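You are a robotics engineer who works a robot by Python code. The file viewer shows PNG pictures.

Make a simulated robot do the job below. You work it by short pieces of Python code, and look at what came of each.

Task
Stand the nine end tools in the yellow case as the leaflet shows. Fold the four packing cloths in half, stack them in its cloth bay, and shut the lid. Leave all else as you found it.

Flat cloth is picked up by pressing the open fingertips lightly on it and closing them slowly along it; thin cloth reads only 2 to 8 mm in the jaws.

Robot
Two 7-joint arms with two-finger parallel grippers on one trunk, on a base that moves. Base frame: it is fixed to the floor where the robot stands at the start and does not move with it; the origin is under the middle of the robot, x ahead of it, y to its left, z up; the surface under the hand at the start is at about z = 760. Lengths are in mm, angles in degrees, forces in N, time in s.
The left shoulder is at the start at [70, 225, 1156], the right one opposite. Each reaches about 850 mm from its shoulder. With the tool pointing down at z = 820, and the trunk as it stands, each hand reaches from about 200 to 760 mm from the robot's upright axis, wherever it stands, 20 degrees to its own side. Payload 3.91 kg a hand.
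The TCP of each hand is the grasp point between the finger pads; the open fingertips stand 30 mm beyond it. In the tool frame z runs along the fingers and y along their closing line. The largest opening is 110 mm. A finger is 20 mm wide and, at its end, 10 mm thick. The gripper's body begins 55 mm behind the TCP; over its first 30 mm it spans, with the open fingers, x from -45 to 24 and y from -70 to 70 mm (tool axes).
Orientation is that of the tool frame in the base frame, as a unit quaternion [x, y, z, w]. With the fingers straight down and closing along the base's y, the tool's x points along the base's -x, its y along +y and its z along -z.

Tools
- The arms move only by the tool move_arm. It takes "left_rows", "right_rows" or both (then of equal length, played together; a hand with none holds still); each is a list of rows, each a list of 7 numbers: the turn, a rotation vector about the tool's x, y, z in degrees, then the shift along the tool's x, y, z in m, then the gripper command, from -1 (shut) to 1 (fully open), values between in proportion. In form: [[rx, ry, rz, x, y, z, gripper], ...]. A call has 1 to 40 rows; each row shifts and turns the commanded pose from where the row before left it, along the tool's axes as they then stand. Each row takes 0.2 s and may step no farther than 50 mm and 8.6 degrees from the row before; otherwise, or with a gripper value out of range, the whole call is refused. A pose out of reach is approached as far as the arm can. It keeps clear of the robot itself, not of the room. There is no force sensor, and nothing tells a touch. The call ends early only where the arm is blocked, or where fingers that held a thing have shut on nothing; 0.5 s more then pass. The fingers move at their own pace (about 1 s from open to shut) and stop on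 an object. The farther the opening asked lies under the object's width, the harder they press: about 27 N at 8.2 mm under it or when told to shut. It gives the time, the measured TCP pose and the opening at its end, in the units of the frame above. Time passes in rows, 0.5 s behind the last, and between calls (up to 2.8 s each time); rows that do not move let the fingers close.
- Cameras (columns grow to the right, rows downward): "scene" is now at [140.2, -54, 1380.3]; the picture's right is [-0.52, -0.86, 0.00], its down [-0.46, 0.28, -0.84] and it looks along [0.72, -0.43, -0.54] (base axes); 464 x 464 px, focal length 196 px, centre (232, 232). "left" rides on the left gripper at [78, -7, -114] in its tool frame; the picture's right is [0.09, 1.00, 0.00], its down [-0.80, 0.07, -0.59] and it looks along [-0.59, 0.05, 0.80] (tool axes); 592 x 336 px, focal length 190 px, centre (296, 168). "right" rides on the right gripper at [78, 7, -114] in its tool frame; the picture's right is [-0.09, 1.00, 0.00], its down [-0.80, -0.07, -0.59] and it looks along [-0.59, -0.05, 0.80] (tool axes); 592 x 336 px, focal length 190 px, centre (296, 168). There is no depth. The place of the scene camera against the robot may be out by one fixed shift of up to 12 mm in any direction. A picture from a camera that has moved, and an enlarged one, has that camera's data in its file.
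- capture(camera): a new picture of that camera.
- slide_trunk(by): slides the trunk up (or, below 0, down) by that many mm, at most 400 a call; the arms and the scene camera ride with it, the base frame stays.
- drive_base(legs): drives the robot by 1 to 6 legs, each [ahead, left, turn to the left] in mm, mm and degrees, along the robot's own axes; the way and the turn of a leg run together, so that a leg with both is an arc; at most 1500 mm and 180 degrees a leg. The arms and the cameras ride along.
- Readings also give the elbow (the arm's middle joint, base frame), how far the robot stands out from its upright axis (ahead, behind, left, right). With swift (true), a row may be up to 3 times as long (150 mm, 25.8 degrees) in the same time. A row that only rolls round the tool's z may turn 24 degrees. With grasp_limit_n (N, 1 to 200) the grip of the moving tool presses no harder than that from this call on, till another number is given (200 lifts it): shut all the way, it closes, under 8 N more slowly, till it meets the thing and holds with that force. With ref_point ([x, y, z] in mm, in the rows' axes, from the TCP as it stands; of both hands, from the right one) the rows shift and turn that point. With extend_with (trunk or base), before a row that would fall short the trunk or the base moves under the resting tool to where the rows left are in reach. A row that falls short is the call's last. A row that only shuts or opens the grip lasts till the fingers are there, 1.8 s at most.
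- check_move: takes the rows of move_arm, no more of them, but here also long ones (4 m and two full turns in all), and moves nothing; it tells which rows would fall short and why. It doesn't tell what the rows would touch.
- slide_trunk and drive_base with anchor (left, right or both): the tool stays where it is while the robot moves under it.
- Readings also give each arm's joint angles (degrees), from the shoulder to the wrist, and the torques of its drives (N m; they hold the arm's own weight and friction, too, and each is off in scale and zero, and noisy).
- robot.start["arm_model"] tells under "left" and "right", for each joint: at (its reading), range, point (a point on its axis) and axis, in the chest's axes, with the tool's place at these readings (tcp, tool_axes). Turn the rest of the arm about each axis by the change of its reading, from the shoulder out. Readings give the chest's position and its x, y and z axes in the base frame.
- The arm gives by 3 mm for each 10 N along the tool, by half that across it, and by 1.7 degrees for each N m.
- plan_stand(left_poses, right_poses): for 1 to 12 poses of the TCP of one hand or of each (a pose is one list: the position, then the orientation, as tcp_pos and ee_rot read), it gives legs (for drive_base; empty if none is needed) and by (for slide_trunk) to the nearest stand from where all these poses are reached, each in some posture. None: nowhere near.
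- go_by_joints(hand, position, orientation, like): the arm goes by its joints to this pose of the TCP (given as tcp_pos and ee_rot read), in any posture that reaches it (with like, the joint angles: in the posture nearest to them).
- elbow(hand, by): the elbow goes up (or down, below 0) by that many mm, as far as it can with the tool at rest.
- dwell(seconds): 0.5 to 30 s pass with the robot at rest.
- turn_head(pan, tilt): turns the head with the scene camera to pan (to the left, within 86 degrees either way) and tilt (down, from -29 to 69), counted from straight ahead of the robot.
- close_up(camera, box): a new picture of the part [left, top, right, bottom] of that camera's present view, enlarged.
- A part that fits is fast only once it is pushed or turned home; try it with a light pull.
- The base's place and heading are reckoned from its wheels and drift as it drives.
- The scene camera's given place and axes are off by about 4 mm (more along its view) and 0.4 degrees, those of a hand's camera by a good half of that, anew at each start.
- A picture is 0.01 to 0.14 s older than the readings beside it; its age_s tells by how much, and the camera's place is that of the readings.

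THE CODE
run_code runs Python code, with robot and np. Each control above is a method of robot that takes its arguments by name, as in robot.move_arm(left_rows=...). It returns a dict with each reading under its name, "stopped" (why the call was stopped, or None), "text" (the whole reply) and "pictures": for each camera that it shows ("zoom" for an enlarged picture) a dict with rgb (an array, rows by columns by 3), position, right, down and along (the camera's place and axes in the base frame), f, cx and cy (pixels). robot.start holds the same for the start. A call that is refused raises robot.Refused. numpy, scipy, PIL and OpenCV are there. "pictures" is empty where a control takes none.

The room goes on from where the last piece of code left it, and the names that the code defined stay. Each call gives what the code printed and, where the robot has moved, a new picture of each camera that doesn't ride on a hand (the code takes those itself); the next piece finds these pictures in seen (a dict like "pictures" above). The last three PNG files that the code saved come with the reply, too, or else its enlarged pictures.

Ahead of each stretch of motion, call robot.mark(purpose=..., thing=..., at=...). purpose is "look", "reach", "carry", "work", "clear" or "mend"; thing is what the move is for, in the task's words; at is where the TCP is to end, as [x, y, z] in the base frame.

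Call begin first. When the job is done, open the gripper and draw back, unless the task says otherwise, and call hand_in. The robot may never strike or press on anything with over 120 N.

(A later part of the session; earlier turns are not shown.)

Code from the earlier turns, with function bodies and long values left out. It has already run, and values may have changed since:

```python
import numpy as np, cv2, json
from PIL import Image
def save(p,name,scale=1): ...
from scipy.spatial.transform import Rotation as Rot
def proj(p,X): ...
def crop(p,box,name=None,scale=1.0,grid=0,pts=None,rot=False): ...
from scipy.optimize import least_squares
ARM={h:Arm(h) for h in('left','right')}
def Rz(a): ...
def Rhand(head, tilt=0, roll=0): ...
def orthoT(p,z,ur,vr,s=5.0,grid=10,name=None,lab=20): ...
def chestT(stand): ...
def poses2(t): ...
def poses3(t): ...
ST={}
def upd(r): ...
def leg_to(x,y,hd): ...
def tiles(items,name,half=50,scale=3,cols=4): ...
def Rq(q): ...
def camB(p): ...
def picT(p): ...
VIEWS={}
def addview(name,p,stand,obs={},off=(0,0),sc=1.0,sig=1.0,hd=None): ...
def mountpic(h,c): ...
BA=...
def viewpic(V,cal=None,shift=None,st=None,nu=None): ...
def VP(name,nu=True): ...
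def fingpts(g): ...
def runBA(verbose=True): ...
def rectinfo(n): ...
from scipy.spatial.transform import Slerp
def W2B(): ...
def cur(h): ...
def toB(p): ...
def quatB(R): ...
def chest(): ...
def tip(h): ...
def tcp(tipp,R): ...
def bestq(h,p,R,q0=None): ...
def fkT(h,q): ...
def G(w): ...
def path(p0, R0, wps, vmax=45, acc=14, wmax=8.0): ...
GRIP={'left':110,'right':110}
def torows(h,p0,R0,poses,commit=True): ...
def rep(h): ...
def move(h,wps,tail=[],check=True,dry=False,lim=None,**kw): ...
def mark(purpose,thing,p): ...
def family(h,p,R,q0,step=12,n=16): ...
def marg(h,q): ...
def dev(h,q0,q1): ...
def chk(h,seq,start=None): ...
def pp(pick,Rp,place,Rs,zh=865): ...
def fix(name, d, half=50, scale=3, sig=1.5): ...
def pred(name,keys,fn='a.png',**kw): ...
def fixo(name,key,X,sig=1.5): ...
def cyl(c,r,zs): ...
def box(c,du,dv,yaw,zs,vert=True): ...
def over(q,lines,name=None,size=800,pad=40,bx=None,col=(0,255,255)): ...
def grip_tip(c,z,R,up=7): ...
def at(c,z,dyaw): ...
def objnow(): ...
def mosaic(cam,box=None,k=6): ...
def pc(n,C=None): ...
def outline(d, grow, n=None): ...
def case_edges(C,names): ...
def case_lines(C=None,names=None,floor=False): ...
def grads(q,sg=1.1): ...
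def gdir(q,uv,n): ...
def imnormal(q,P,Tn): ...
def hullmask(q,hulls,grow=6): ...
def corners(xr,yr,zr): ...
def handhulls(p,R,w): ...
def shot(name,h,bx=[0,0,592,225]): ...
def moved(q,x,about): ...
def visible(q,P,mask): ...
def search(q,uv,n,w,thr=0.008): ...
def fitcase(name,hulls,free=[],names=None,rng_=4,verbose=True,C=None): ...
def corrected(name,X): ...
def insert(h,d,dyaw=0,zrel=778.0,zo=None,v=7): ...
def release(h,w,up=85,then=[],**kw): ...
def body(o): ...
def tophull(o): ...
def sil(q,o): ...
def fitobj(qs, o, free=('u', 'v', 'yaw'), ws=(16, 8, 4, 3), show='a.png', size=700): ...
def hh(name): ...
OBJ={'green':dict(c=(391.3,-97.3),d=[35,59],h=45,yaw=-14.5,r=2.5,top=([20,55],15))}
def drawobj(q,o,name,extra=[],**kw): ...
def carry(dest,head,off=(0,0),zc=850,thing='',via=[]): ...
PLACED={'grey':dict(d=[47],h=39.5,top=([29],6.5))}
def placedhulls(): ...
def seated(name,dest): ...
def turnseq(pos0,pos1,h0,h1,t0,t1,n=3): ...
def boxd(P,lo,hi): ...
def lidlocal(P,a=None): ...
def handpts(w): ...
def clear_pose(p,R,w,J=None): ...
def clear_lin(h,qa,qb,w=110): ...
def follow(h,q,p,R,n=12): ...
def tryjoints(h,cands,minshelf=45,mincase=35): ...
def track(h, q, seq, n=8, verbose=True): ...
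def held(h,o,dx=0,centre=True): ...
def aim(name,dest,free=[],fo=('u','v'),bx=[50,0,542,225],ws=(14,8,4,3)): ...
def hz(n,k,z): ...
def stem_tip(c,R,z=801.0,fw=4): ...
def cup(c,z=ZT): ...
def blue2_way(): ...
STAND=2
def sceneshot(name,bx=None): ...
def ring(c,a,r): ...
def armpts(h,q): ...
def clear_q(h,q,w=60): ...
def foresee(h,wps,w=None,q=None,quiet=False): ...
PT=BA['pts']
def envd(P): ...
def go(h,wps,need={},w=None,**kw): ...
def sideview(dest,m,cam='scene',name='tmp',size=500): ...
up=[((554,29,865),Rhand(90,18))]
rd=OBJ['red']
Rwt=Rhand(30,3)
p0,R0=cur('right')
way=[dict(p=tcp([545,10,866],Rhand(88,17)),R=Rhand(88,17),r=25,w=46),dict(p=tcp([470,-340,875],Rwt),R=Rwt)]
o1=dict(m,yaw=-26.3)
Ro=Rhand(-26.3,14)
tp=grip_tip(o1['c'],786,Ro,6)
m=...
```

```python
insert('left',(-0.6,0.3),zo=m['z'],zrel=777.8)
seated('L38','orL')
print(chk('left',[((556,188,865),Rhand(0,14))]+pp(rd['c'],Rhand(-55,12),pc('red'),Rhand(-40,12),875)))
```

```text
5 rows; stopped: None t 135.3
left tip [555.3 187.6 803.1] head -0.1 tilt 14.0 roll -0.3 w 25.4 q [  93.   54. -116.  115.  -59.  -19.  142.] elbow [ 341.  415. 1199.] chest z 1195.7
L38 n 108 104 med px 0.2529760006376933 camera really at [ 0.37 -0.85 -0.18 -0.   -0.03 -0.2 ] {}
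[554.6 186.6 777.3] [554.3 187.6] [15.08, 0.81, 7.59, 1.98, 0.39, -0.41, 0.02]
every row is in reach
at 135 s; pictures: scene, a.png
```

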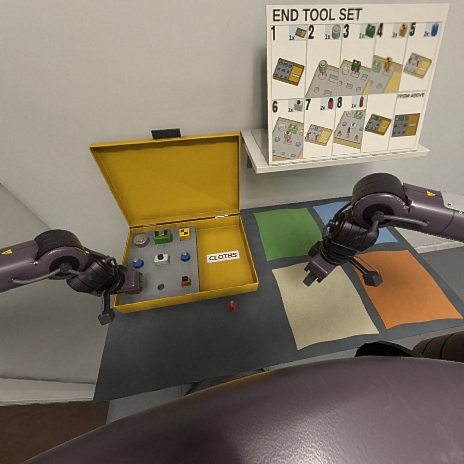

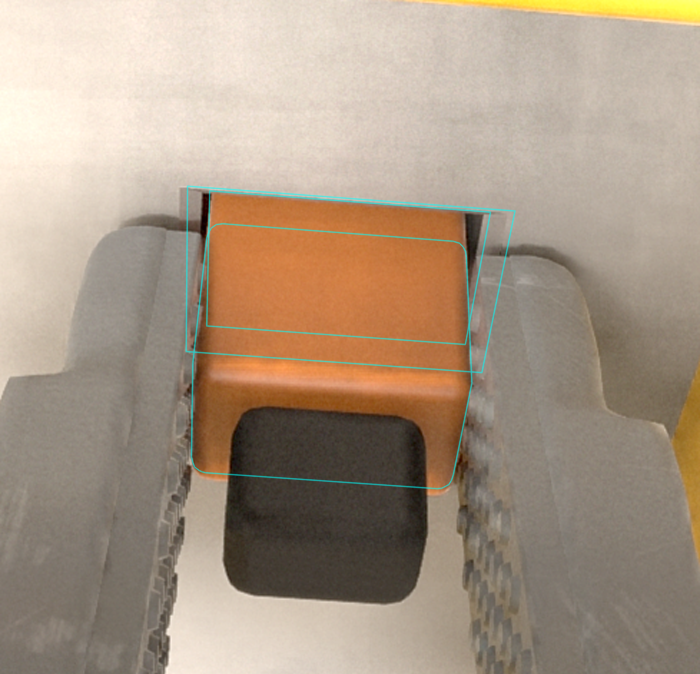

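```python
PLACED['orL']=dict(PLACED['orR'])
Rr=Rhand(-55,12); tp=grip_tip(rd['c'],789,Rr,9); p0,R0=cur('left')
way=[dict(p=tcp([548,178,864],Rhand(-4,14)),R=Rhand(-4,14),r=25,w=36),dict(p=tcp([tp[0]+2,tp[1]+8,866],Rr),R=Rr,r=25),dict(p=tcp([tp[0],tp[1],836],Rr),v=22)]
q,c=foresee('left',[dict(p=p0+[0,0,28])]+way,w=34)
mark('reach','red end tool',tcp(tp,Rr)); release('left',33,then=way)
shot('L39','left',[148,0,444,225]); m=fitobj([(VP('L39',False),hh('L39'))],rd,free=('u','v'),size=450,ws=(20,12,6,3))
```

```text
foreseen q [  94.    7. -107.  112.  -64.  -11.  133.] elbow [ 468.  212. 1210.] {'shelf': 213, 'lid': 238, 'case': 8, 'table': 45, 'wall': 100, 'margin': 16}
15 rows; stopped: None t 139.0
left tip [ 460.  -107.3  835.2] head -55.2 tilt 11.7 roll -0.2 w 36.5 q [  93.    7. -107.  113.  -65.  -11.  133.] elbow [ 468.  213. 1208.] chest z 1195.1
fit [ 457.  -105.5] {'d': array([17.8]), 'h': np.float64(47.49), 'z': np.float64(760.6)} n 145 med px 0.42
at 139 s; pictures: scene, a.png
```

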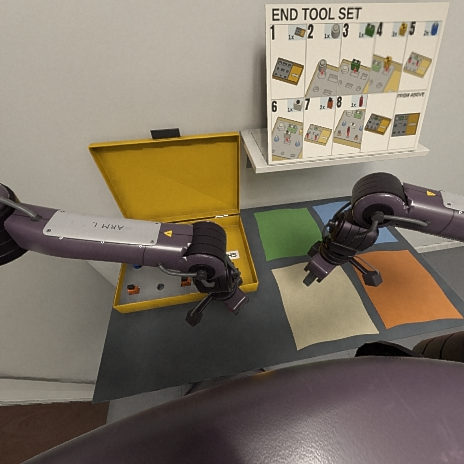

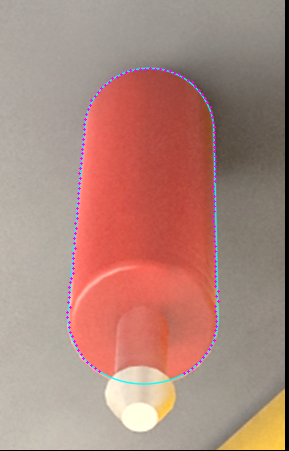

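```python
rd=m; tp=grip_tip(rd['c'],789,Rr,9)
go('left',[dict(p=tcp(tp,Rr),R=Rr,v=15,w=34)],tail=[34,0],lim=12,w=34)
shot('L40','left',[197,56,395,224]); m=fitobj([(VP('L40',False),hh('L40'))],rd,free=('u','v'),size=400,show='c.png')
if 15<ST['left_width']<19:
    held('left',m)
    carry('red',-40,(-0.5,0.0),zc=850,thing='red end tool')
    m,m2=aim('L41','red',fo=('u','v'))
    Image.fromarray(sideview('red',m2)).save('c.png')
```

```text
foreseen q [  88.    6. -112.  109.  -60.  -16.  129.] elbow [ 469.  207. 1180.] {'shelf': 225, 'lid': 283, 'case': 15, 'table': 26, 'wall': 308, 'margin': 20}
6 rows; stopped: None t 141.8
left tip [ 458.8 -107.1  789.4] head -55.2 tilt 12.2 roll 0.0 w 17.0 q [  89.    6. -113.  109.  -59.  -17.  130.] elbow [ 468.  208. 1184.] chest z 1196.4
   clear now {'shelf': 228, 'lid': 285, 'case': 23, 'table': 27, 'wall': 313}
fit [ 458.  -106.5] {'d': array([17.8]), 'h': np.float64(47.49), 'z': np.float64(760.6)} n 73 med px 0.53
off centre in the jaws -0.30
12 rows; stopped: None t 144.6
left tip [553.8 107.8 838.7] head -39.7 tilt 12.0 roll 0.0 w 16.8 q [  97.   45. -113.  115.  -61.   -8.  112.] elbow [ 376.  387. 1218.] chest z 1197.4
L41 n 126 124 med px 0.4411335456268821 camera really at [-0.1   0.95  1.38 -0.31  0.13 -0.1 ] {}
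by the grip [552.8 109.  811.3] yaw -39.82
fit [552.7 108.9] {'yaw': np.float64(-39.82), 'd': array([17.8]), 'h': np.float64(47.49), 'z': np.float64(811.28)} n 67 med px 0.79
pocket [554.3 107.9] offset by grip [ 1.5 -1.1] by outline [ 1.6 -1. ]
at 145 s; pictures: scene, a.png, b.png, c.png
```

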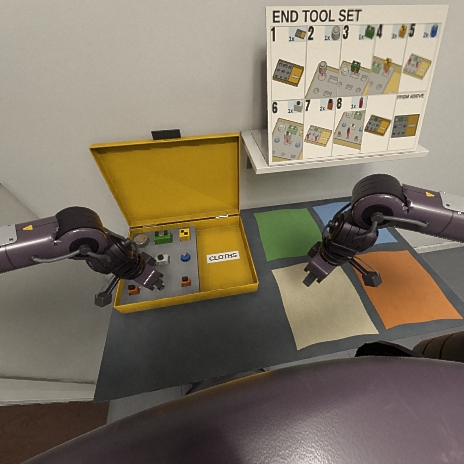

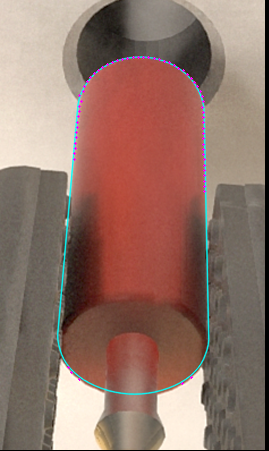

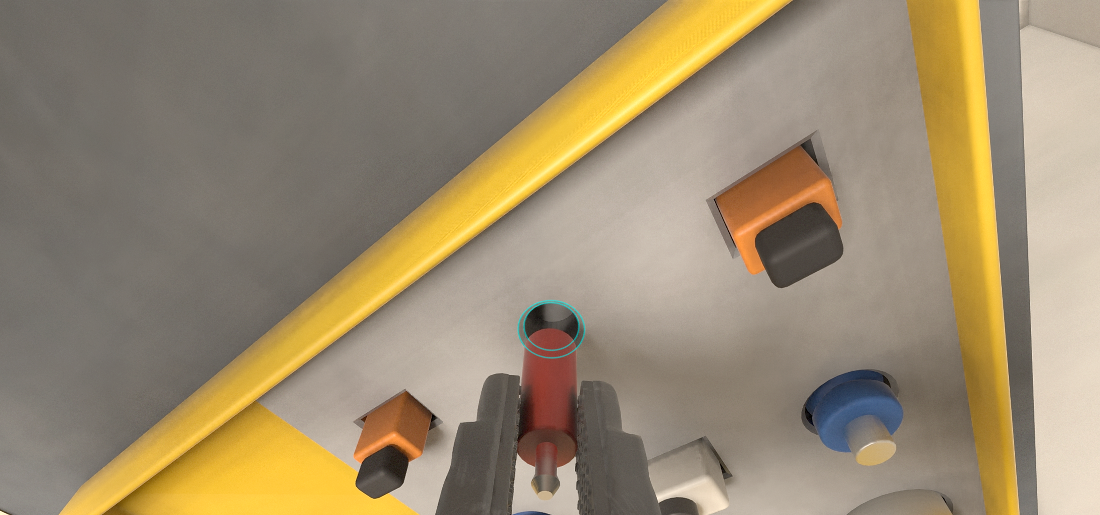

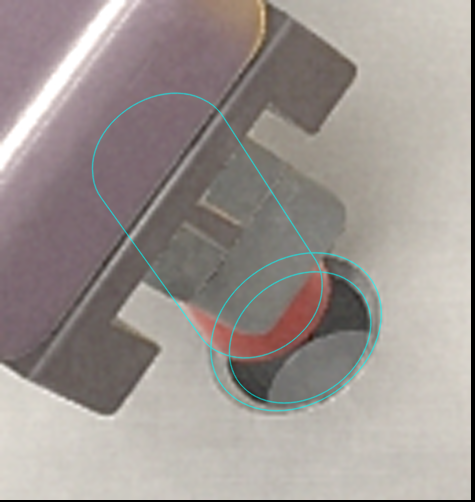

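```python
insert('left',(1.2,-0.6),zo=810.8,zrel=777.8)
seated('L42','red')
qs=VP('S2'); orthoT(qs,761,(280,910),(-860,-180),1.6,grid=50,name='b.png',lab=50)
```

```text
5 rows; stopped: None t 146.0
left tip [555.2 107.2 805.9] head -39.8 tilt 12.0 roll 0.1 w 16.8 q [  93.   44. -114.  112.  -57.  -11.  110.] elbow [ 381.  383. 1201.] chest z 1197.4
L42 n 58 57 med px 0.38874015457737443 camera really at [-0.16  0.69  1.04 -0.23  0.02 -0.11] {}
[554.3 108.3 778.1] [554.3 107.9] [15.55, 0.77, 7.55, 1.83, 0.57, -0.32, -0.04]
at 146 s; pictures: scene, a.png, b.png
```

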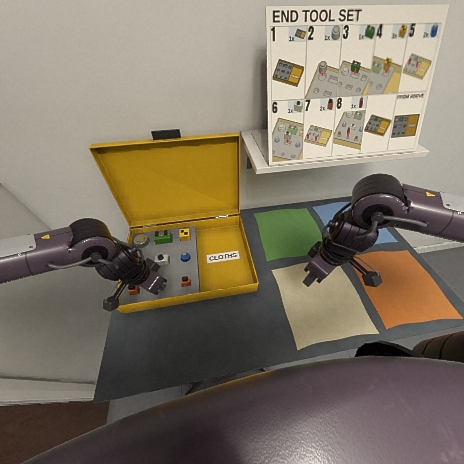

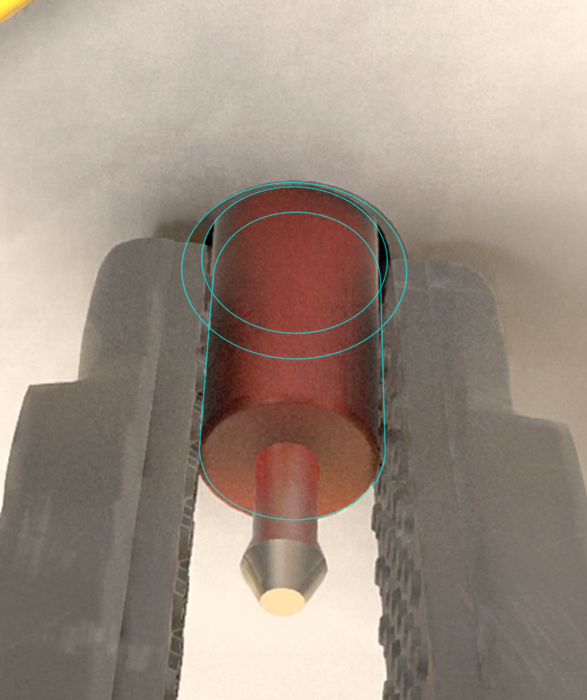

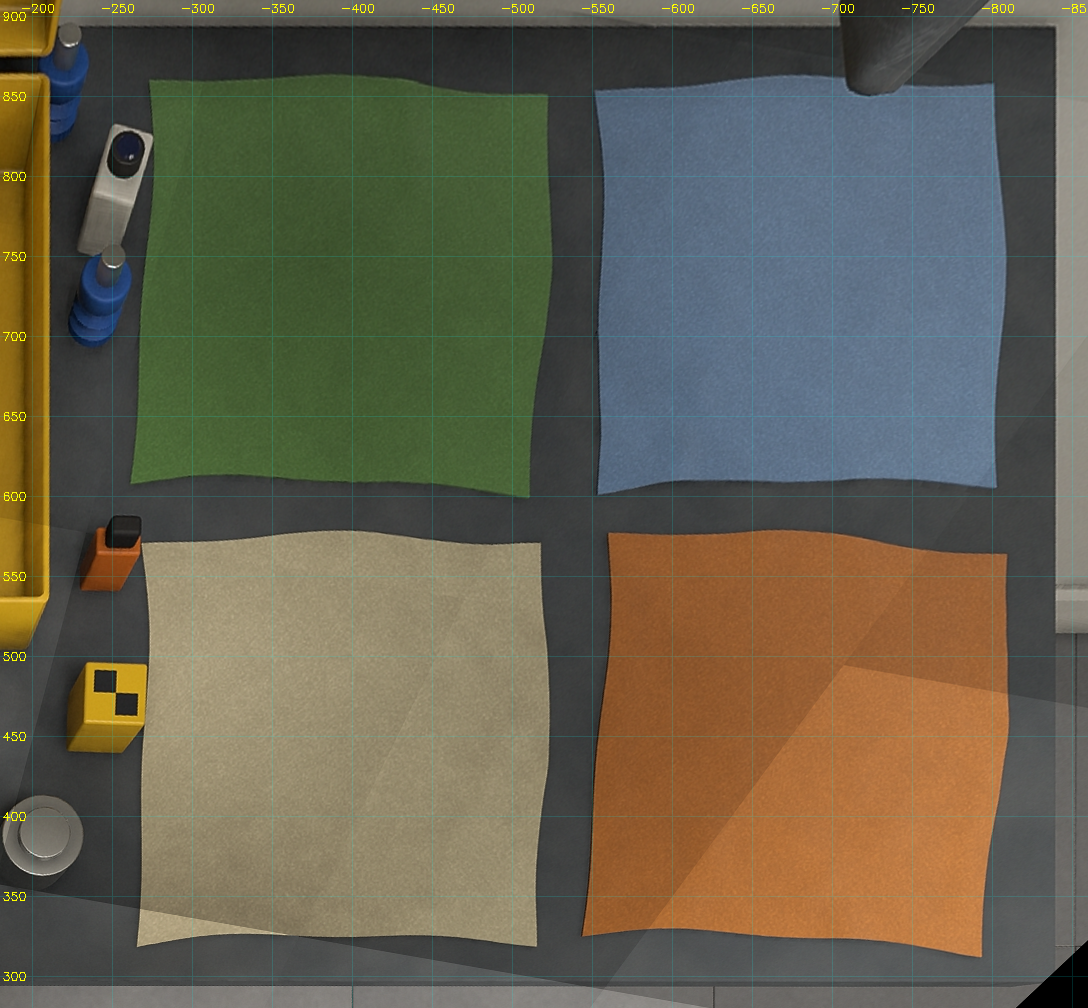

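```python
PLACED['red']=dict(d=[17.8],h=47.5,top=([8],17))
VIRT=None
def chest():
    if VIRT is not None: return chestT(VIRT)
    A,b=W2B(); Rc=np.array(ST['chest axes']).T; return A.T@Rc, A.T@(np.array(ST['chest position'])-b)
QE=np.array([95,45,-115,100,-60,-10,140.])
def ev(h,t,R,stand):
    global VIRT; VIRT=stand
    try:
        q,m=bestq(h,tcp(t,R),R,QE); return q,m,fkT(h,q)[2][3]
    finally: VIRT=None
RV=Rhand(0,0); RL=Rhand(0,0,-10); print(RL[:,2])
out=[]
for phi in(-25,-15,-5):
  for zc in(1240,1280,1320):
    for ub in(0,40):
      for lat in(-40,20,80):
        st=(ub,-392-lat,phi,zc); ms=[round(ev(h,(u,-392,z),RV,st)[1]) for h,u in(('right',347),('left',556)) for z in(760,950)]
        out.append((min(ms),'pick',st,ms))
out.sort(key=lambda x:-x[0]); [print(o) for o in out[:10]]; out=[]
for phi in(-25,-15,-5):
  for zc in(1240,1280,1320):
    for ub in(90,125):
      for lat in(-40,20,80):
        st=(ub,-105-lat,phi,zc); ms=[round(ev(h,(u,v,z),RL,st)[1]) for h,u in(('right',548),('left',757)) for v,z in((-160,950),(-55,778))]
        out.append((min(ms),'place',st,ms))
out.sort(key=lambda x:-x[0]); [print(o) for o in out[:14]];
```

```text
[ 0.  -0.2 -1. ]
(6, 'pick', (0, -352, -25, 1320), [14, 6, 19, 8])
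(4, 'pick', (0, -352, -25, 1280), [14, 4, 17, 6])
(4, 'pick', (0, -412, -25, 1320), [10, 4, 21, 10])
(2, 'pick', (0, -352, -25, 1240), [14, 2, 16, 4])
(2, 'pick', (0, -412, -25, 1280), [6, 2, 19, 8])
(1, 'pick', (0, -412, -25, 1240), [5, 1, 17, 7])
(1, 'pick', (40, -352, -25, 1320), [14, 1, 19, 3])
(1, 'pick', (0, -352, -15, 1320), [16, 1, 21, 11])
(-4, 'pick', (40, -412, -25, 1320), [15, -4, 21, 6])
(-5, 'pick', (40, -352, -25, 1280), [14, -5, 16, 1])
(7, 'place', (125, -65, -15, 1320), [9, 7, 18, 28])
(4, 'place', (90, -65, -15, 1280), [12, 4, 21, 22])
(3, 'place', (90, -65, -15, 1320), [12, 3, 20, 3])
(2, 'place', (125, -65, -5, 1280), [2, 9, 8, 12])
(2, 'place', (125, -125, -5, 1320), [2, 7, 20, 10])
(1, 'place', (125, -65, -15, 1240), [7, 1, 16, 22])
(1, 'place', (125, -65, -15, 1280), [7, 1, 17, 24])
(1, 'place', (125, -65, -5, 1240), [1, 7, 9, 22])
(-1, 'place', (125, -125, -5, 1280), [-1, 1, 19, 26])
(-4, 'place', (90, -125, -5, 1240), [4, -4, 8, 8])
(-4, 'place', (125, -125, -5, 1240), [-4, 2, 18, 23])
(-6, 'place', (125, -65, -25, 1280), [7, -6, 16, 24])
(-6, 'place', (125, -125, -15, 1280), [6, -6, 18, 24])
(-7, 'place', (90, -125, -5, 1280), [5, 5, 6, -7])
at 146 s; pictures: none, as the robot has not moved
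```

```python
for phi in(-30,-20,-10):
  for zc in(1350,1390,1430):
    out=[]
    for ub in(0,40):
      for lat in(-100,-50,0,50):
        st=(ub,-392-lat,phi,zc); ms=[round(ev(h,(u,-392,z),RV,st)[1]) for h,u in(('right',347),('left',556)) for z in(760,950)]
        out.append((min(ms),'pick',st,ms))
    print(max(out),end='  '); out=[]
    for ub in(95,125):
      for lat in(-100,-50,0,50):
        st=(ub,-105-lat,phi,zc); ms=[round(ev(h,(u,v,z),RL,st)[1]) for h,u in(('right',548),('left',757)) for v,z in((-160,950),(-55,778))]
        out.append((min(ms),'place',st,ms))
    print(max(out))
for st,pts in(((0,-342,-20,1350),[('right',(347,-392,760),RV),('right',(347,-392,950),RV),('left',(556,-392,760),RV),('left',(556,-392,950),RV)]),((125,-105,-20,1350),[('right',(548,-160,950),RL),('right',(548,-55,778),RL),('left',(757,-160,950),RL),('left',(757,-55,778),RL)])):
    for h,t,R in pts: q,m,el=ev(h,t,R,st); print(h,t,q.round(),round(m),el.round())
```

```text
(8, 'pick', (0, -342, -30, 1350), [14, 10, 22, 8])  (-4, 'place', (125, -5, -30, 1350), [9, -4, 17, 27])
(10, 'pick', (0, -292, -30, 1390), [17, 16, 27, 10])  (-18, 'place', (125, -5, -30, 1390), [8, -18, 18, 24])
(11, 'pick', (40, -342, -30, 1430), [16, 13, 32, 11])  (-33, 'place', (125, -5, -30, 1430), [8, -33, 20, 9])
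(9, 'pick', (0, -292, -20, 1350), [19, 9, 19, 11])  (10, 'place', (125, -5, -20, 1350), [14, 10, 19, 19])
(10, 'pick', (0, -342, -20, 1390), [20, 10, 24, 14])  (-5, 'place', (125, -5, -20, 1390), [15, 7, 22, -5])
(11, 'pick', (0, -392, -20, 1430), [11, 11, 17, 17])  (-24, 'place', (125, -55, -20, 1430), [12, -24, 22, -14])
(1, 'pick', (0, -342, -10, 1350), [18, 1, 8, 14])  (5, 'place', (125, -105, -10, 1350), [6, 5, 20, 11])
(3, 'pick', (0, -392, -10, 1390), [21, 3, 5, 16])  (-14, 'place', (125, -105, -10, 1390), [9, -1, 23, -14])
(3, 'pick', (40, -392, -10, 1430), [24, 3, 11, 16])  (-34, 'place', (125, -105, -10, 1430), [11, -19, 17, -34])
right (347, -392, 760) [  5.  -3. -47.  75. -11. -81.  38.] 20 [  39. -562. 1055.]
right (347, -392, 950) [  85.   -1. -106.   96.  -75.   -6.  166.] 6 [ 277. -658. 1322.]
left (556, -392, 760) [ 24.   1. -13.  53. -26. -75.  56.] 24 [ 277. -200. 1085.]
left (556, -392, 950) [  87.   26. -106.   76.  -72.    2.  161.] 11 [ 443. -144. 1331.]
right (548, -160, 950) [  92.  -17. -115.   71.  -75.    6.  159.] 6 [ 415. -337. 1351.]
right (548, -55, 778) [ 26. -22. -59.  44. -24. -79.  64.] -22 [ 278. -264. 1111.]
left (757, -160, 950) [  85.   25. -105.   59.  -65.   10.  146.] 19 [ 567.   91. 1321.]
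left (757, -55, 778) [ 60.  26. -89.  35. -56.   3. 118.] 28 [ 533.  104. 1210.]
at 146 s; pictures: none, as the robot has not moved
```

```python
for h in ARM: ARM[h].rng0=ARM[h].rng.copy(); ARM[h].rng[1,0]=-16
res_={}
for var,pts,roll in(('foldL',((-100,945),(-160,880),(-55,778)),-12),('foldR',((-45,945),(-45,880),(-150,778)),0)):
  for tilt in(0,7):
    out=[]; R=Rhand(0,tilt,roll)
    for phi in(-22,-15,-8):
      for zc in(1240,1280,1320):
        for vb in(-90,-50,-10,30):
            st=(130,vb,phi,zc); ms=[round(ev(h,(u,v,z),R,st)[1]) for h,u in(('right',553),('left',751)) for v,z in pts]
            out.append((min(ms),st,ms))
    out.sort(key=lambda x:-x[0]); print(var,tilt); [print('  ',o) for o in out[:4]]
for h in ARM: ARM[h].rng=ARM[h].rng0.copy()
```

```text
foldL 0
   (7, (130, -10, -15, 1320), [8, 13, 7, 18, 9, 22])
   (6, (130, 30, -22, 1320), [7, 13, 6, 18, 16, 26])
   (5, (130, 30, -15, 1240), [8, 13, 8, 16, 5, 22])
   (3, (130, 30, -15, 1280), [9, 14, 7, 17, 3, 19])
foldL 7
   (10, (130, 30, -22, 1320), [10, 14, 11, 17, 16, 26])
   (6, (130, 30, -15, 1320), [7, 14, 11, 18, 6, 19])
   (5, (130, -10, -22, 1280), [5, 12, 7, 16, 18, 25])
   (5, (130, 30, -22, 1280), [10, 14, 5, 15, 17, 24])
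foldR 0
   (5, (130, -10, -22, 1240), [5, 5, 17, 13, 15, 9])
   (3, (130, -50, -15, 1240), [6, 7, 16, 14, 16, 3])
   (-1, (130, -90, -15, 1240), [1, -1, 15, 15, 15, 15])
   (-2, (130, -10, -22, 1280), [5, 4, 18, 13, 15, -2])
foldR 7
   (8, (130, -10, -22, 1280), [8, 8, 19, 13, 15, 15])
   (7, (130, -10, -22, 1240), [7, 8, 18, 11, 14, 15])
   (5, (130, 30, -22, 1240), [9, 13, 20, 10, 13, 5])
   (5, (130, -10, -22, 1320), [8, 8, 20, 14, 17, 5])
at 146 s; pictures: none, as the robot has not moved
```

```python
p0,R0=cur('left'); mark('clear','red end tool',p0+[0,0,150])
release('left',28,then=[dict(p=p0+[0,0,34],w=46)])
r=upd(robot.slide_trunk(by=120)); print(r['stopped']); rep('left'); rep('right')
qs=sceneshot('S43',[110,190,260,310]); save(qs,'a.png',1.3)
robot.mark(purpose='look',thing='floor to the right, for the way to the cloths',at=toB(cur('right')[0]))
r=upd(robot.turn_head(pan=-80,tilt=42))
```

```text
5 rows; stopped: None t 148.0
left tip [555.  107.4 840.3] head -39.8 tilt 12.0 roll -0.0 w 45.8 q [  96.   45. -111.  115.  -62.   -8.  112.] elbow [ 375.  388. 1215.] chest z 1197.4
None
left tip [555.  107.2 959.3] head -39.8 tilt 11.9 roll -0.0 w 45.8 q [  98.   45. -112.  115.  -61.   -7.  113.] elbow [ 376.  386. 1338.] chest z 1315.4
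right tip [ 470.2 -339.8  994.2] head 30.1 tilt 3.3 roll -0.1 w 46.3 q [  97.   86. -103.  136.  -82.   -6.  115.] elbow [ 279. -573. 1316.] chest z 1315.4
at 152 s; pictures: scene, a.png
```

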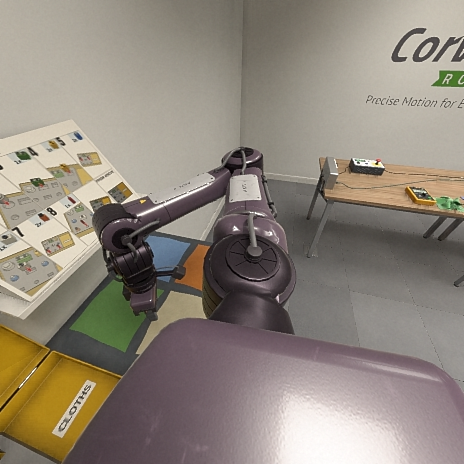

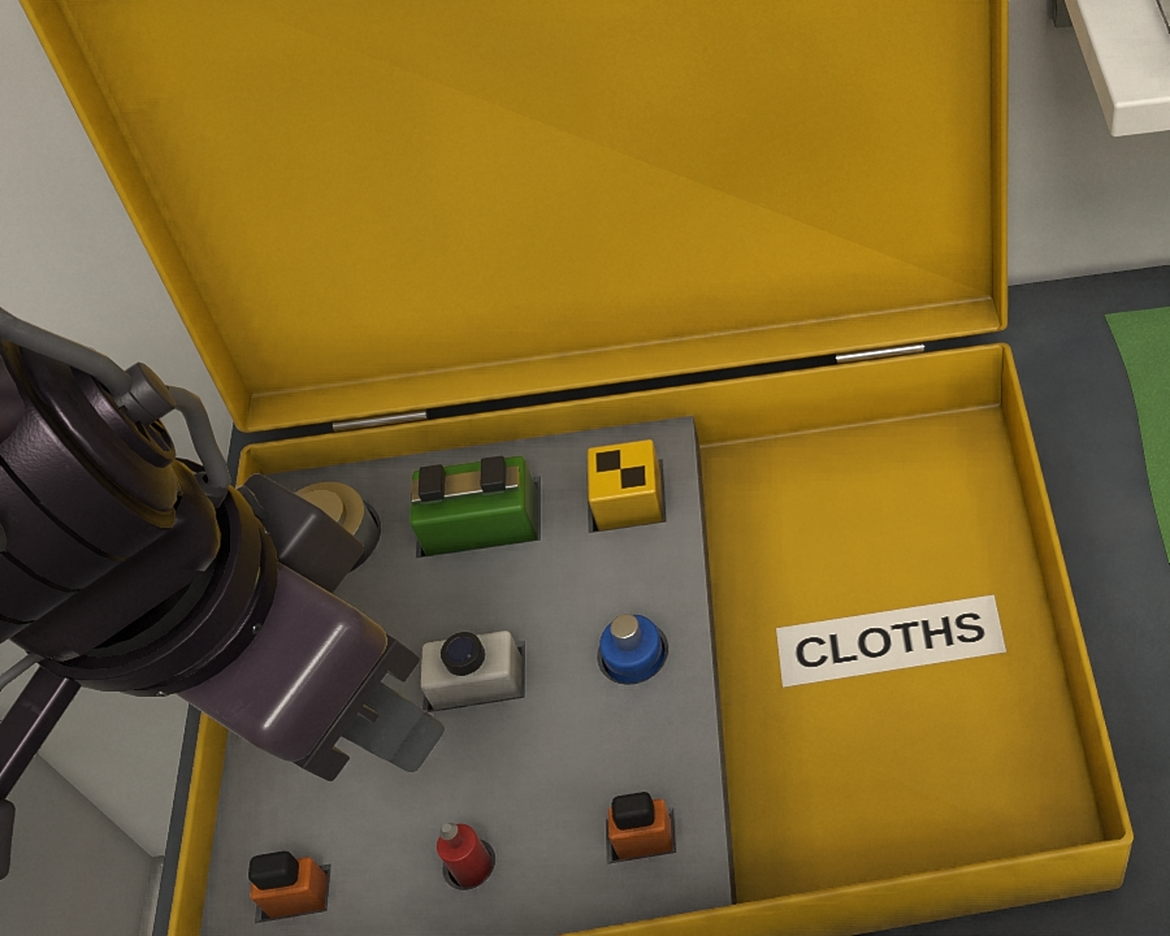

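```python
def standnow():
    A,b=W2B(); x,y,h=ST['robot x, y, heading']; p=A.T@(np.array([x,y,0])-b); d=A.T@Rz(h)[:,0]; return p[0],p[1],np.degrees(np.arctan2(d[1],d[0]))
def drive(goals):
    global STAND
    A,b=W2B(); keep=ST['robot x, y, heading']; legs=[]
    for u,v,phi in goals:
        g=A@np.array([u,v,0.])+b; d=A@Rz(phi)[:,0]; hd=np.degrees(np.arctan2(d[1],d[0])); legs.append(leg_to(g[0],g[1],hd)); ST['robot x, y, heading']=[g[0],g[1],hd]
    ST['robot x, y, heading']=keep
    r=upd(robot.drive_base(legs=legs)); new=max(BA['stands'])+1; BA['stands'][new]=BA['stands'][STAND].copy(); STAND=new
    print('drove',np.round(legs),r['stopped'],'t',r['time'],'stand',np.round(standnow(),1)); return r
print(standnow())
mark('reach','beige packing cloth',(347,-392,790))
r=upd(robot.turn_head(pan=0,tilt=55))
drive([(10,-265,-20)]); rep('left'); rep('right')
qs=sceneshot('S44',[40,100,400,350])
pred('S44',['labTL','labTR','labBR','labBL','foamBR','h1','h2','gFL','gcl','beFL','beNL','bNL'],half=40,scale=3,cols=6)
```

```text
(np.float64(120.16662587961723), np.float64(-62.23266867223166), np.float64(4.961768541200489))
drove [[ -83. -217.  -25.]] None t 156.1 stand [  10.5 -268.8  -19.5]
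left tip [ 475.6 -295.7  960.7] head -64.4 tilt 12.0 roll 0.0 w 45.8 q [  98.   45. -112.  115.  -61.   -7.  113.] elbow [ 429.   33. 1338.] chest z 1315.4
right tip [ 211.7 -667.   994.3] head 5.3 tilt 3.2 roll -0.0 w 46.3 q [  97.   86. -103.  136.  -82.   -6.  114.] elbow [ -59. -798. 1316.] chest z 1315.4
['labTL', 'labTR', 'labBR', 'labBL', 'foamBR', 'h1', 'h2', 'gFL', 'gcl', 'beFL', 'beNL', 'bNL']
at 156 s; pictures: scene, a.png
```

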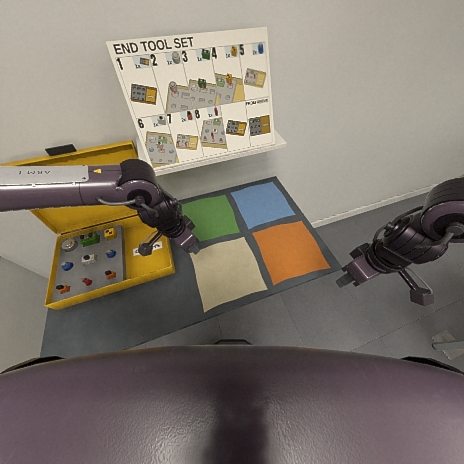

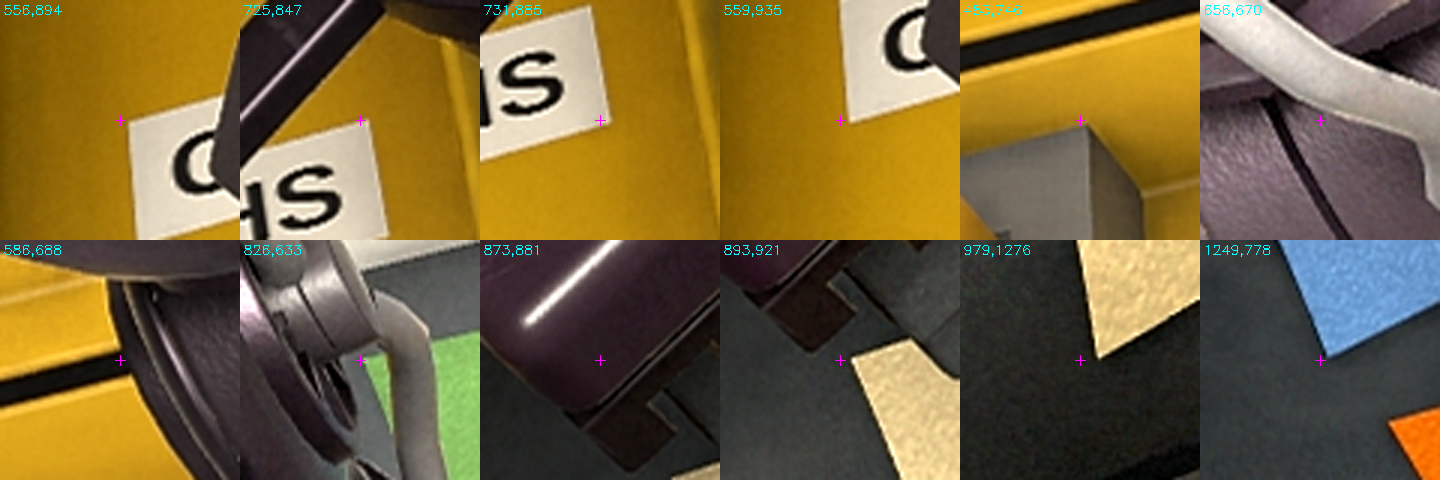

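```python
fix('S44',{'labTL':(128,123),'labTR':(368,118),'labBR':(610,123),'labBL':(848,122),'foamBR':(1086,125),'beFL':(851,358),'beNL':(1098,359),'bNL':(1328,357)},half=40)
def locate(*names):
    def res(x): return np.concatenate([(proj(viewpic(VIEWS[n],st=x),BA['pts'][k])-o[:2])/o[2] for n in names for k,o in VIEWS[n]['obs'].items()]+[(x-x0)/[15,15,1.5]])
    x0=BA['stands'][STAND].copy(); s=least_squares(res,x0,loss='soft_l1'); BA['stands'][STAND]=s.x
    with np.printoptions(precision=2): print('stand offset',s.x,'rms',np.sqrt(np.mean(s.fun**2)).round(2),'stand',np.round(standnow(),1))
locate('S44')
def move2(wl,wr,tail=[],dry=False,lim=None,sync=True,**kw):
    P={}; S0={}
    for h,w in(('left',wl),('right',wr)):
        S0[h]=cur(h); P[h]=path(*S0[h],w,**kw) if w else [(S0[h][0],S0[h][1],None)]
    n=max(len(p) for p in P.values())
    for h in P:
        if len(P[h])<n:
            if sync and len(P[h])>1:
                L=[(S0[h][0],S0[h][1],None)]+P[h]; s=np.arange(1,n+1)/n*(len(L)-1); sl=Slerp(np.arange(len(L)),Rot.from_matrix([l[1] for l in L])); X=np.array([l[0] for l in L])
                P[h]=[(np.array([np.interp(t,np.arange(len(L)),X[:,i]) for i in range(3)]),sl(min(t,len(L)-1)).as_matrix(),L[int(np.ceil(t-1e-9))][2]) for t in s]
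            else: P[h]+=[P[h][-1]]*(n-len(P[h]))
        P[h]+=[(P[h][-1][0],P[h][-1][1],w) for w in tail]
    return play(P,S0,dry,lim)
def play(P,S0,dry=False,lim=None):
    rows={h+'_rows':torows(h,*S0[h],P[h],False) for h in P}; n=len(P[list(P)[0]]); assert n<=40,n
    c=robot.check_move(**rows)['text']
    if dry or 'every row is in reach' not in c: print(n,'rows:',c); return None
    for h in P: torows(h,*S0[h],P[h])
    r=upd(robot.move_arm(**rows,**({} if lim is None else {'grasp_limit_n':lim}))); print(n,'rows; stopped:',r['stopped'],'t',r['time'])
    for h in P: rep(h)
    return r
def chk2(sl,sr):
    rows={h+'_rows':torows(h,*cur(h),[(tcp(t,R),R,None) for t,R in s],False) for h,s in(('left',sl),('right',sr))}
    return robot.check_move(**rows)['text']
N=np.array([348,-391.5]); F=np.array([555,-394.5])
for zs in([850,760],[850,760,945]):
    print(chk2([((*F,z),RV) for z in zs],[((*N,z),RV) for z in zs]))
foresee('left',[dict(p=tcp((*F,z),RV),R=RV) for z in(850,760)]); foresee('right',[dict(p=tcp((*N,z),RV),R=RV) for z in(850,760)]);
```

```text
stand offset [-0.66  1.24 -0.25] rms 0.26 stand [  10.7 -264.8  -19.7]
every row is in reach
every row is in reach
foreseen q [  68.   -3. -114.   33.  -59.    6.  152.] elbow [ 400. -200. 1197.] {'shelf': 74, 'lid': 243, 'case': 133, 'table': -1, 'wall': 291, 'margin': 13}
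foreseen q [  67.   10. -114.   84.  -60.  -19.  144.] elbow [ 246. -622. 1192.] {'shelf': 256, 'lid': 431, 'case': 170, 'table': -1, 'wall': 476, 'margin': 6}
at 156 s; pictures: scene
```

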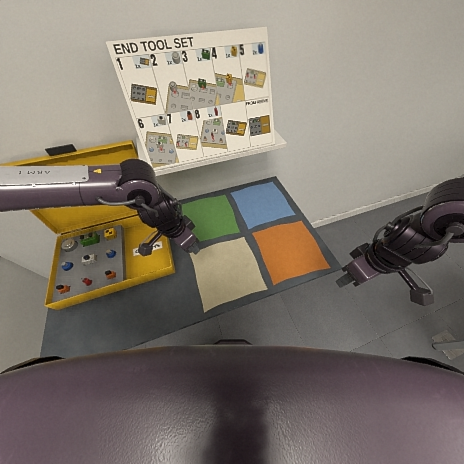

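```python
def H(c,z,R=RV,**k): return dict(p=tcp((c[0],c[1],z),R),R=R,**k)
mark('reach','beige packing cloth',tcp((*N,760),RV))
move2([H(F,850,w=44,r=50),H(F,782,v=25)],[H(N,850,w=44,r=50),H(N,782,v=25)],lim=200)
def topview(name,cam,z,ur,vr,s=2.5,marks=[],bx=None):
    if cam=='scene': q=sceneshot(name,bx)
    else: shot(name,cam,bx or [0,0,592,215]); q=VP(name,False)
    im=orthoT(q,z,ur,vr,s,grid=20,lab=40)
    for c in marks: cv2.drawMarker(im,(int((vr[1]-c[1])*s),int((ur[1]-c[0])*s)),(255,0,255),cv2.MARKER_CROSS,15,1)
    return im
a=topview('L45','left',761,(470,640),(-540,-240),2.5,[F]); b=topview('R45','right',761,(270,440),(-540,-240),2.5,[N])
Image.fromarray(np.vstack([a,b])).save('a.png')
crop(VP('L45'),[0,0,3552,1290],'b.png',0.35)
```

```text
13 rows; stopped: None t 159.6
left tip [ 556.3 -393.8  781.7] head 0.1 tilt 0.2 roll -0.1 w 43.0 q [  72.    2. -112.   43.  -61.    2.  155.] elbow [ 417. -178. 1214.] chest z 1315.8
right tip [ 348.7 -390.9  782. ] head 0.3 tilt 0.1 roll -0.3 w 43.2 q [  70.   10. -113.   88.  -63.  -20.  147.] elbow [ 249. -628. 1205.] chest z 1315.8
at 160 s; pictures: scene, a.png, b.png
```

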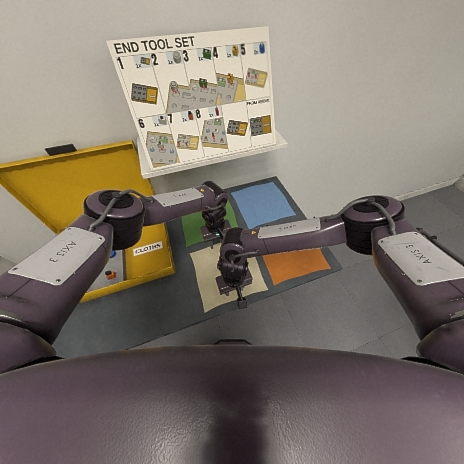

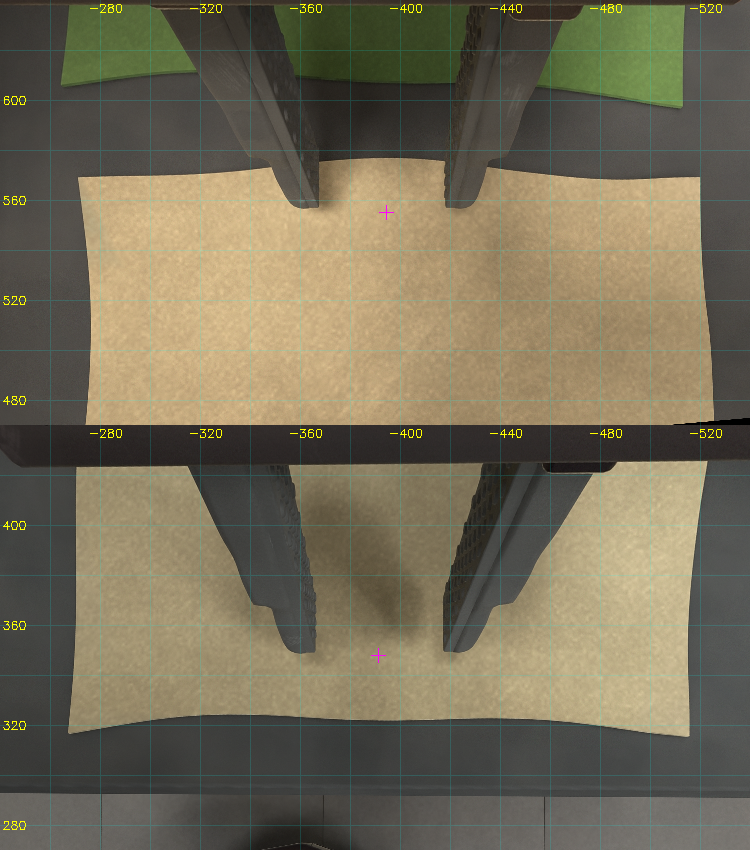

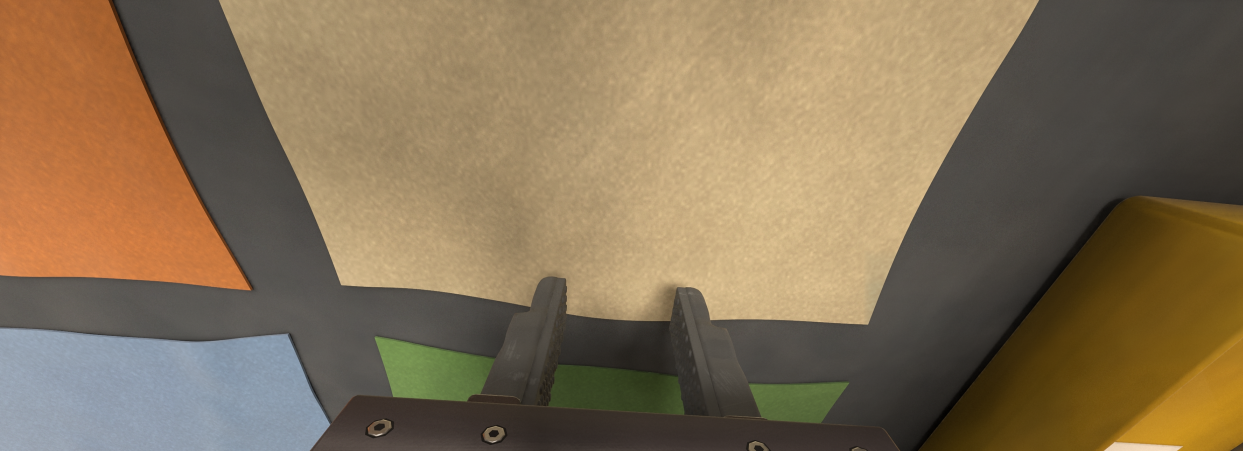

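```python
N=np.array([346,-392.7]); F=np.array([554,-396.8])
tq0={h:np.array(ST[h+'_joint torques']) for h in ARM}
def force(h,t0):
    Rc,o=chest(); p,R,P,A=ARM[h].fk(np.array(ST[h+'_joint angles'])); J=np.cross(A,p+30*R[:,2]-P)/1000; dt=np.array(ST[h+'_joint torques'])-t0
    return Rc@np.linalg.lstsq(J,-dt,rcond=None)[0]
move2([H(F,768,v=9,r=3),H(F,758.8,v=4)],[H(N,768,v=9,r=3),H(N,758.8,v=4)])
for h in ARM: print(h,force(h,tq0[h]))
def closeups(fn,bx=[222,84,370,196],rot=True):
    ims=[]
    for h in('left','right'):
        im=mosaic(h,bx)['rgb']; ims.append(cv2.resize(np.ascontiguousarray(im[::-1,::-1] if rot else im),None,fx=700/im.shape[1],fy=700/im.shape[1],interpolation=cv2.INTER_AREA))
    Image.fromarray(np.hstack(ims)).save(fn)
closeups('a.png')
```

```text
5 rows; stopped: None t 160.9
left tip [ 553.7 -397.5  762. ] head 0.1 tilt -0.2 roll -0.0 w 43.0 q [  68.   -2. -113.   34.  -60.    5.  152.] elbow [ 403. -197. 1200.] chest z 1316.1
right tip [ 346.1 -392.1  761.3] head -0.3 tilt -0.1 roll 0.3 w 43.4 q [  67.   10. -114.   85.  -60.  -20.  145.] elbow [ 245. -625. 1193.] chest z 1316.1
left [-0.4  0.1  6. ]
right [-0.6 -2.4  9.5]
at 161 s; pictures: scene, a.png
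```

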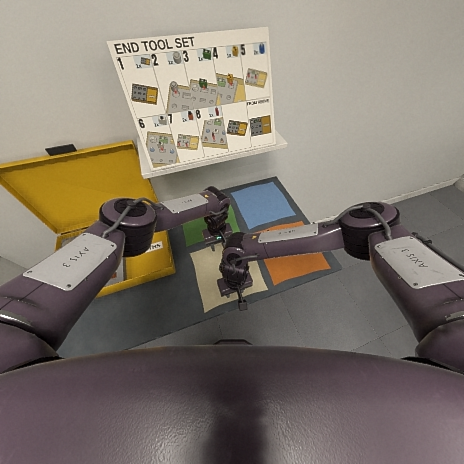

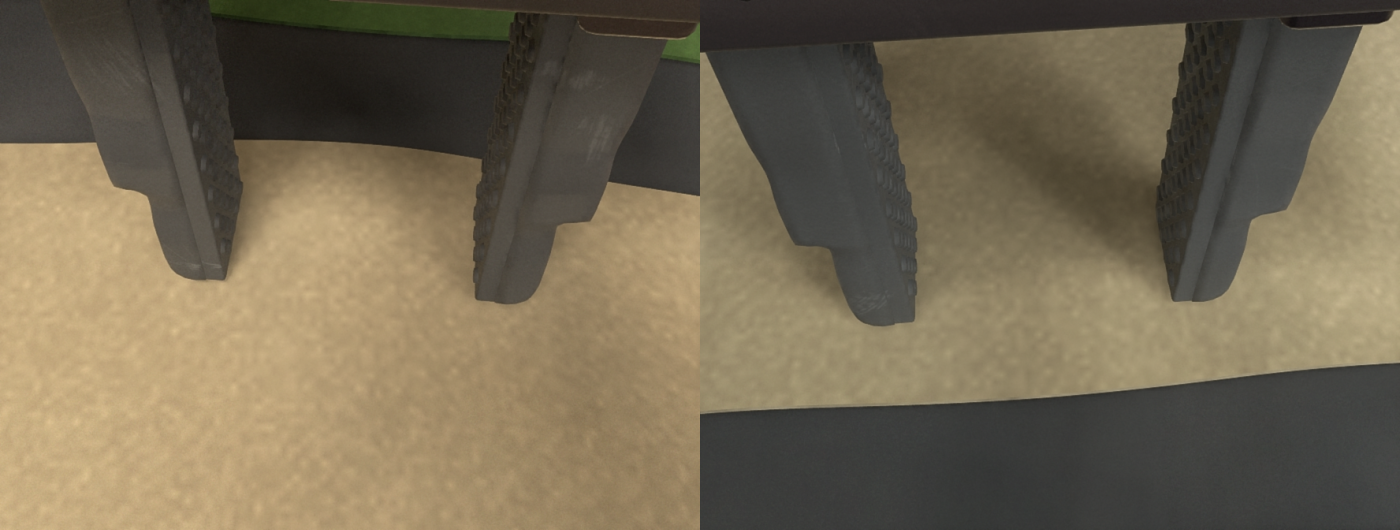

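```python
def pinch(hands=('left','right'),steps=(38,32,26,20,14,0,0)):
    rows={h+'_rows':[[0,0,0,0,0,0,G(w)] for w in steps] for h in hands}
    r=upd(robot.move_arm(**rows,grasp_limit_n=200)); print('stopped',r['stopped'],r['time'])
    for h in hands: GRIP[h]=0; rep(h)
mark('work','beige packing cloth',cur('right')[0])
pinch()
for h in ARM: print(h,force(h,tq0[h]))
closeups('a.png')
a=topview('L46','left',761,(470,640),(-540,-240),2.5); b=topview('R46','right',761,(270,440),(-540,-240),2.5)
Image.fromarray(np.hstack([a,b])).save('b.png')
```

```text
stopped None 167.8
left tip [ 554.  -397.9  761.9] head 0.1 tilt -0.0 roll -0.0 w 4.3 q [  68.   -2. -113.   34.  -60.    5.  152.] elbow [ 402. -196. 1199.] chest z 1315.8
right tip [ 346.7 -391.9  761.2] head -0.3 tilt -0.3 roll 0.3 w 2.2 q [  67.   10. -114.   85.  -60.  -20.  145.] elbow [ 245. -625. 1193.] chest z 1315.8
left [-0.4  0.7  8.2]
right [-0.9 -1.8  8.9]
at 168 s; pictures: scene, a.png, b.png
```

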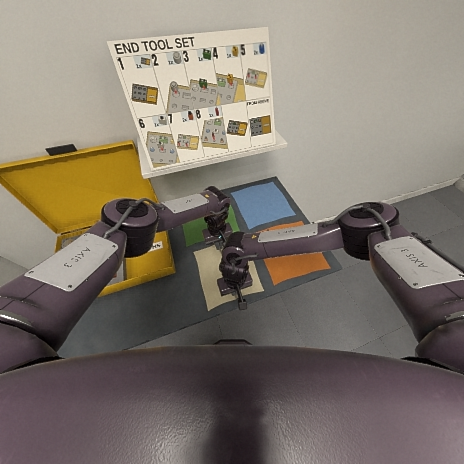

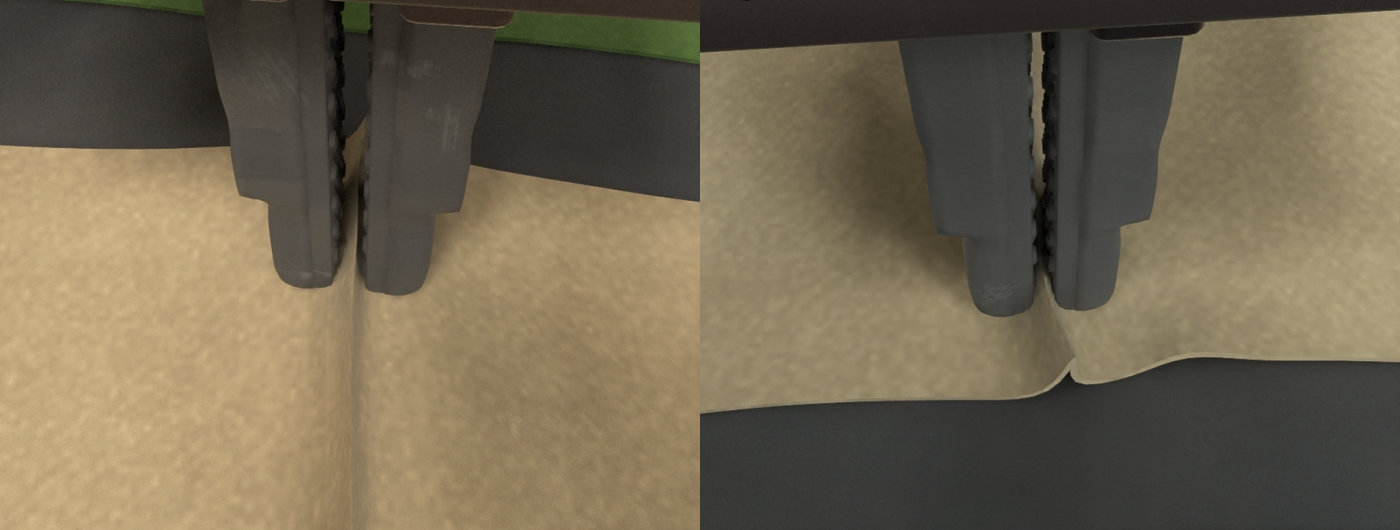

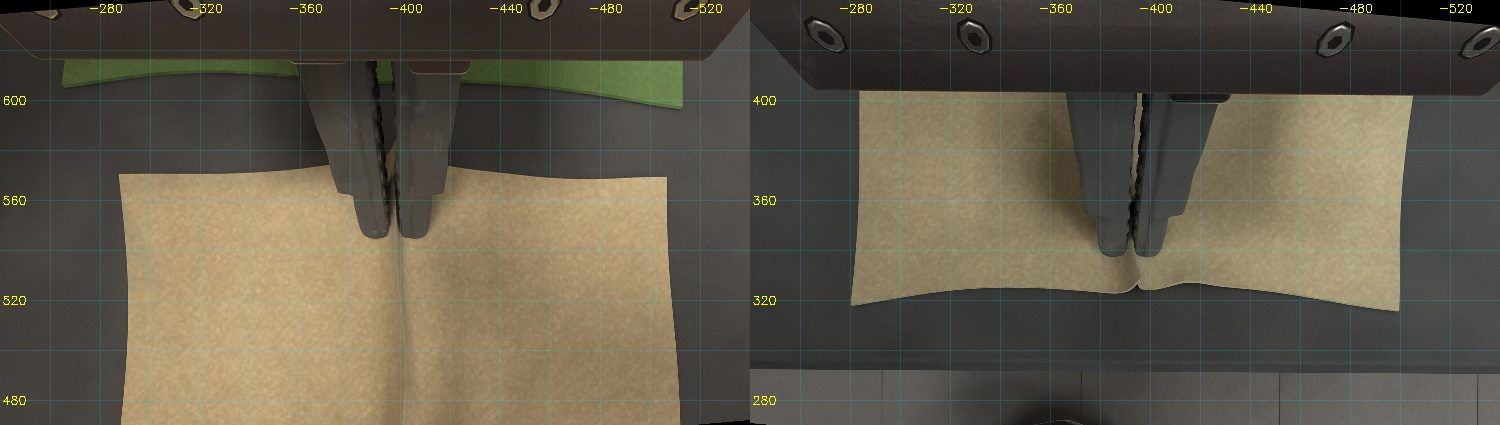

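```python
def both(wps,tail=[],**kw):
    # wps: shifts (d) from the present fingertip places, with an orientation R for both
    T={h:tip(h) for h in ARM}; W={h:[] for h in ARM}
    for h in ARM:
        for w in wps:
            R=w.get('R',RV); W[h].append(dict({k:v for k,v in w.items() if k not in('d','dl','dr')},p=tcp(T[h]+np.array(w['d'])+np.array(w.get('d'+h[0],(0,0,0))),R),R=R))
    return move2(W['left'],W['right'],tail=tail,**kw)
mark('work','beige packing cloth',tcp((*N,945),RV))
both([dict(d=(0,0,188))],vmax=22,acc=6)
q=sceneshot('S47',[150,170,310,330]); save(q,'a.png',0.8)
ims=[mosaic(h,[148,0,444,215],k=3)['rgb'][::-1,::-1] for h in('left','right')]; Image.fromarray(np.hstack(ims)).resize((1400,508)).save('b.png')
```

```text
12 rows; stopped: None t 171.3
left tip [ 553.5 -397.5  946.6] head 0.0 tilt -0.2 roll -0.0 w 2.2 q [  90.   12. -105.   67.  -76.    6.  166.] elbow [ 447. -136. 1310.] chest z 1315.4
right tip [ 345.5 -391.9  946. ] head -0.2 tilt 0.2 roll 0.2 w 2.2 q [  94.   14. -108.  111.  -72.   -3.  166.] elbow [ 261. -651. 1331.] chest z 1315.4
at 172 s; pictures: scene, a.png, b.png
```

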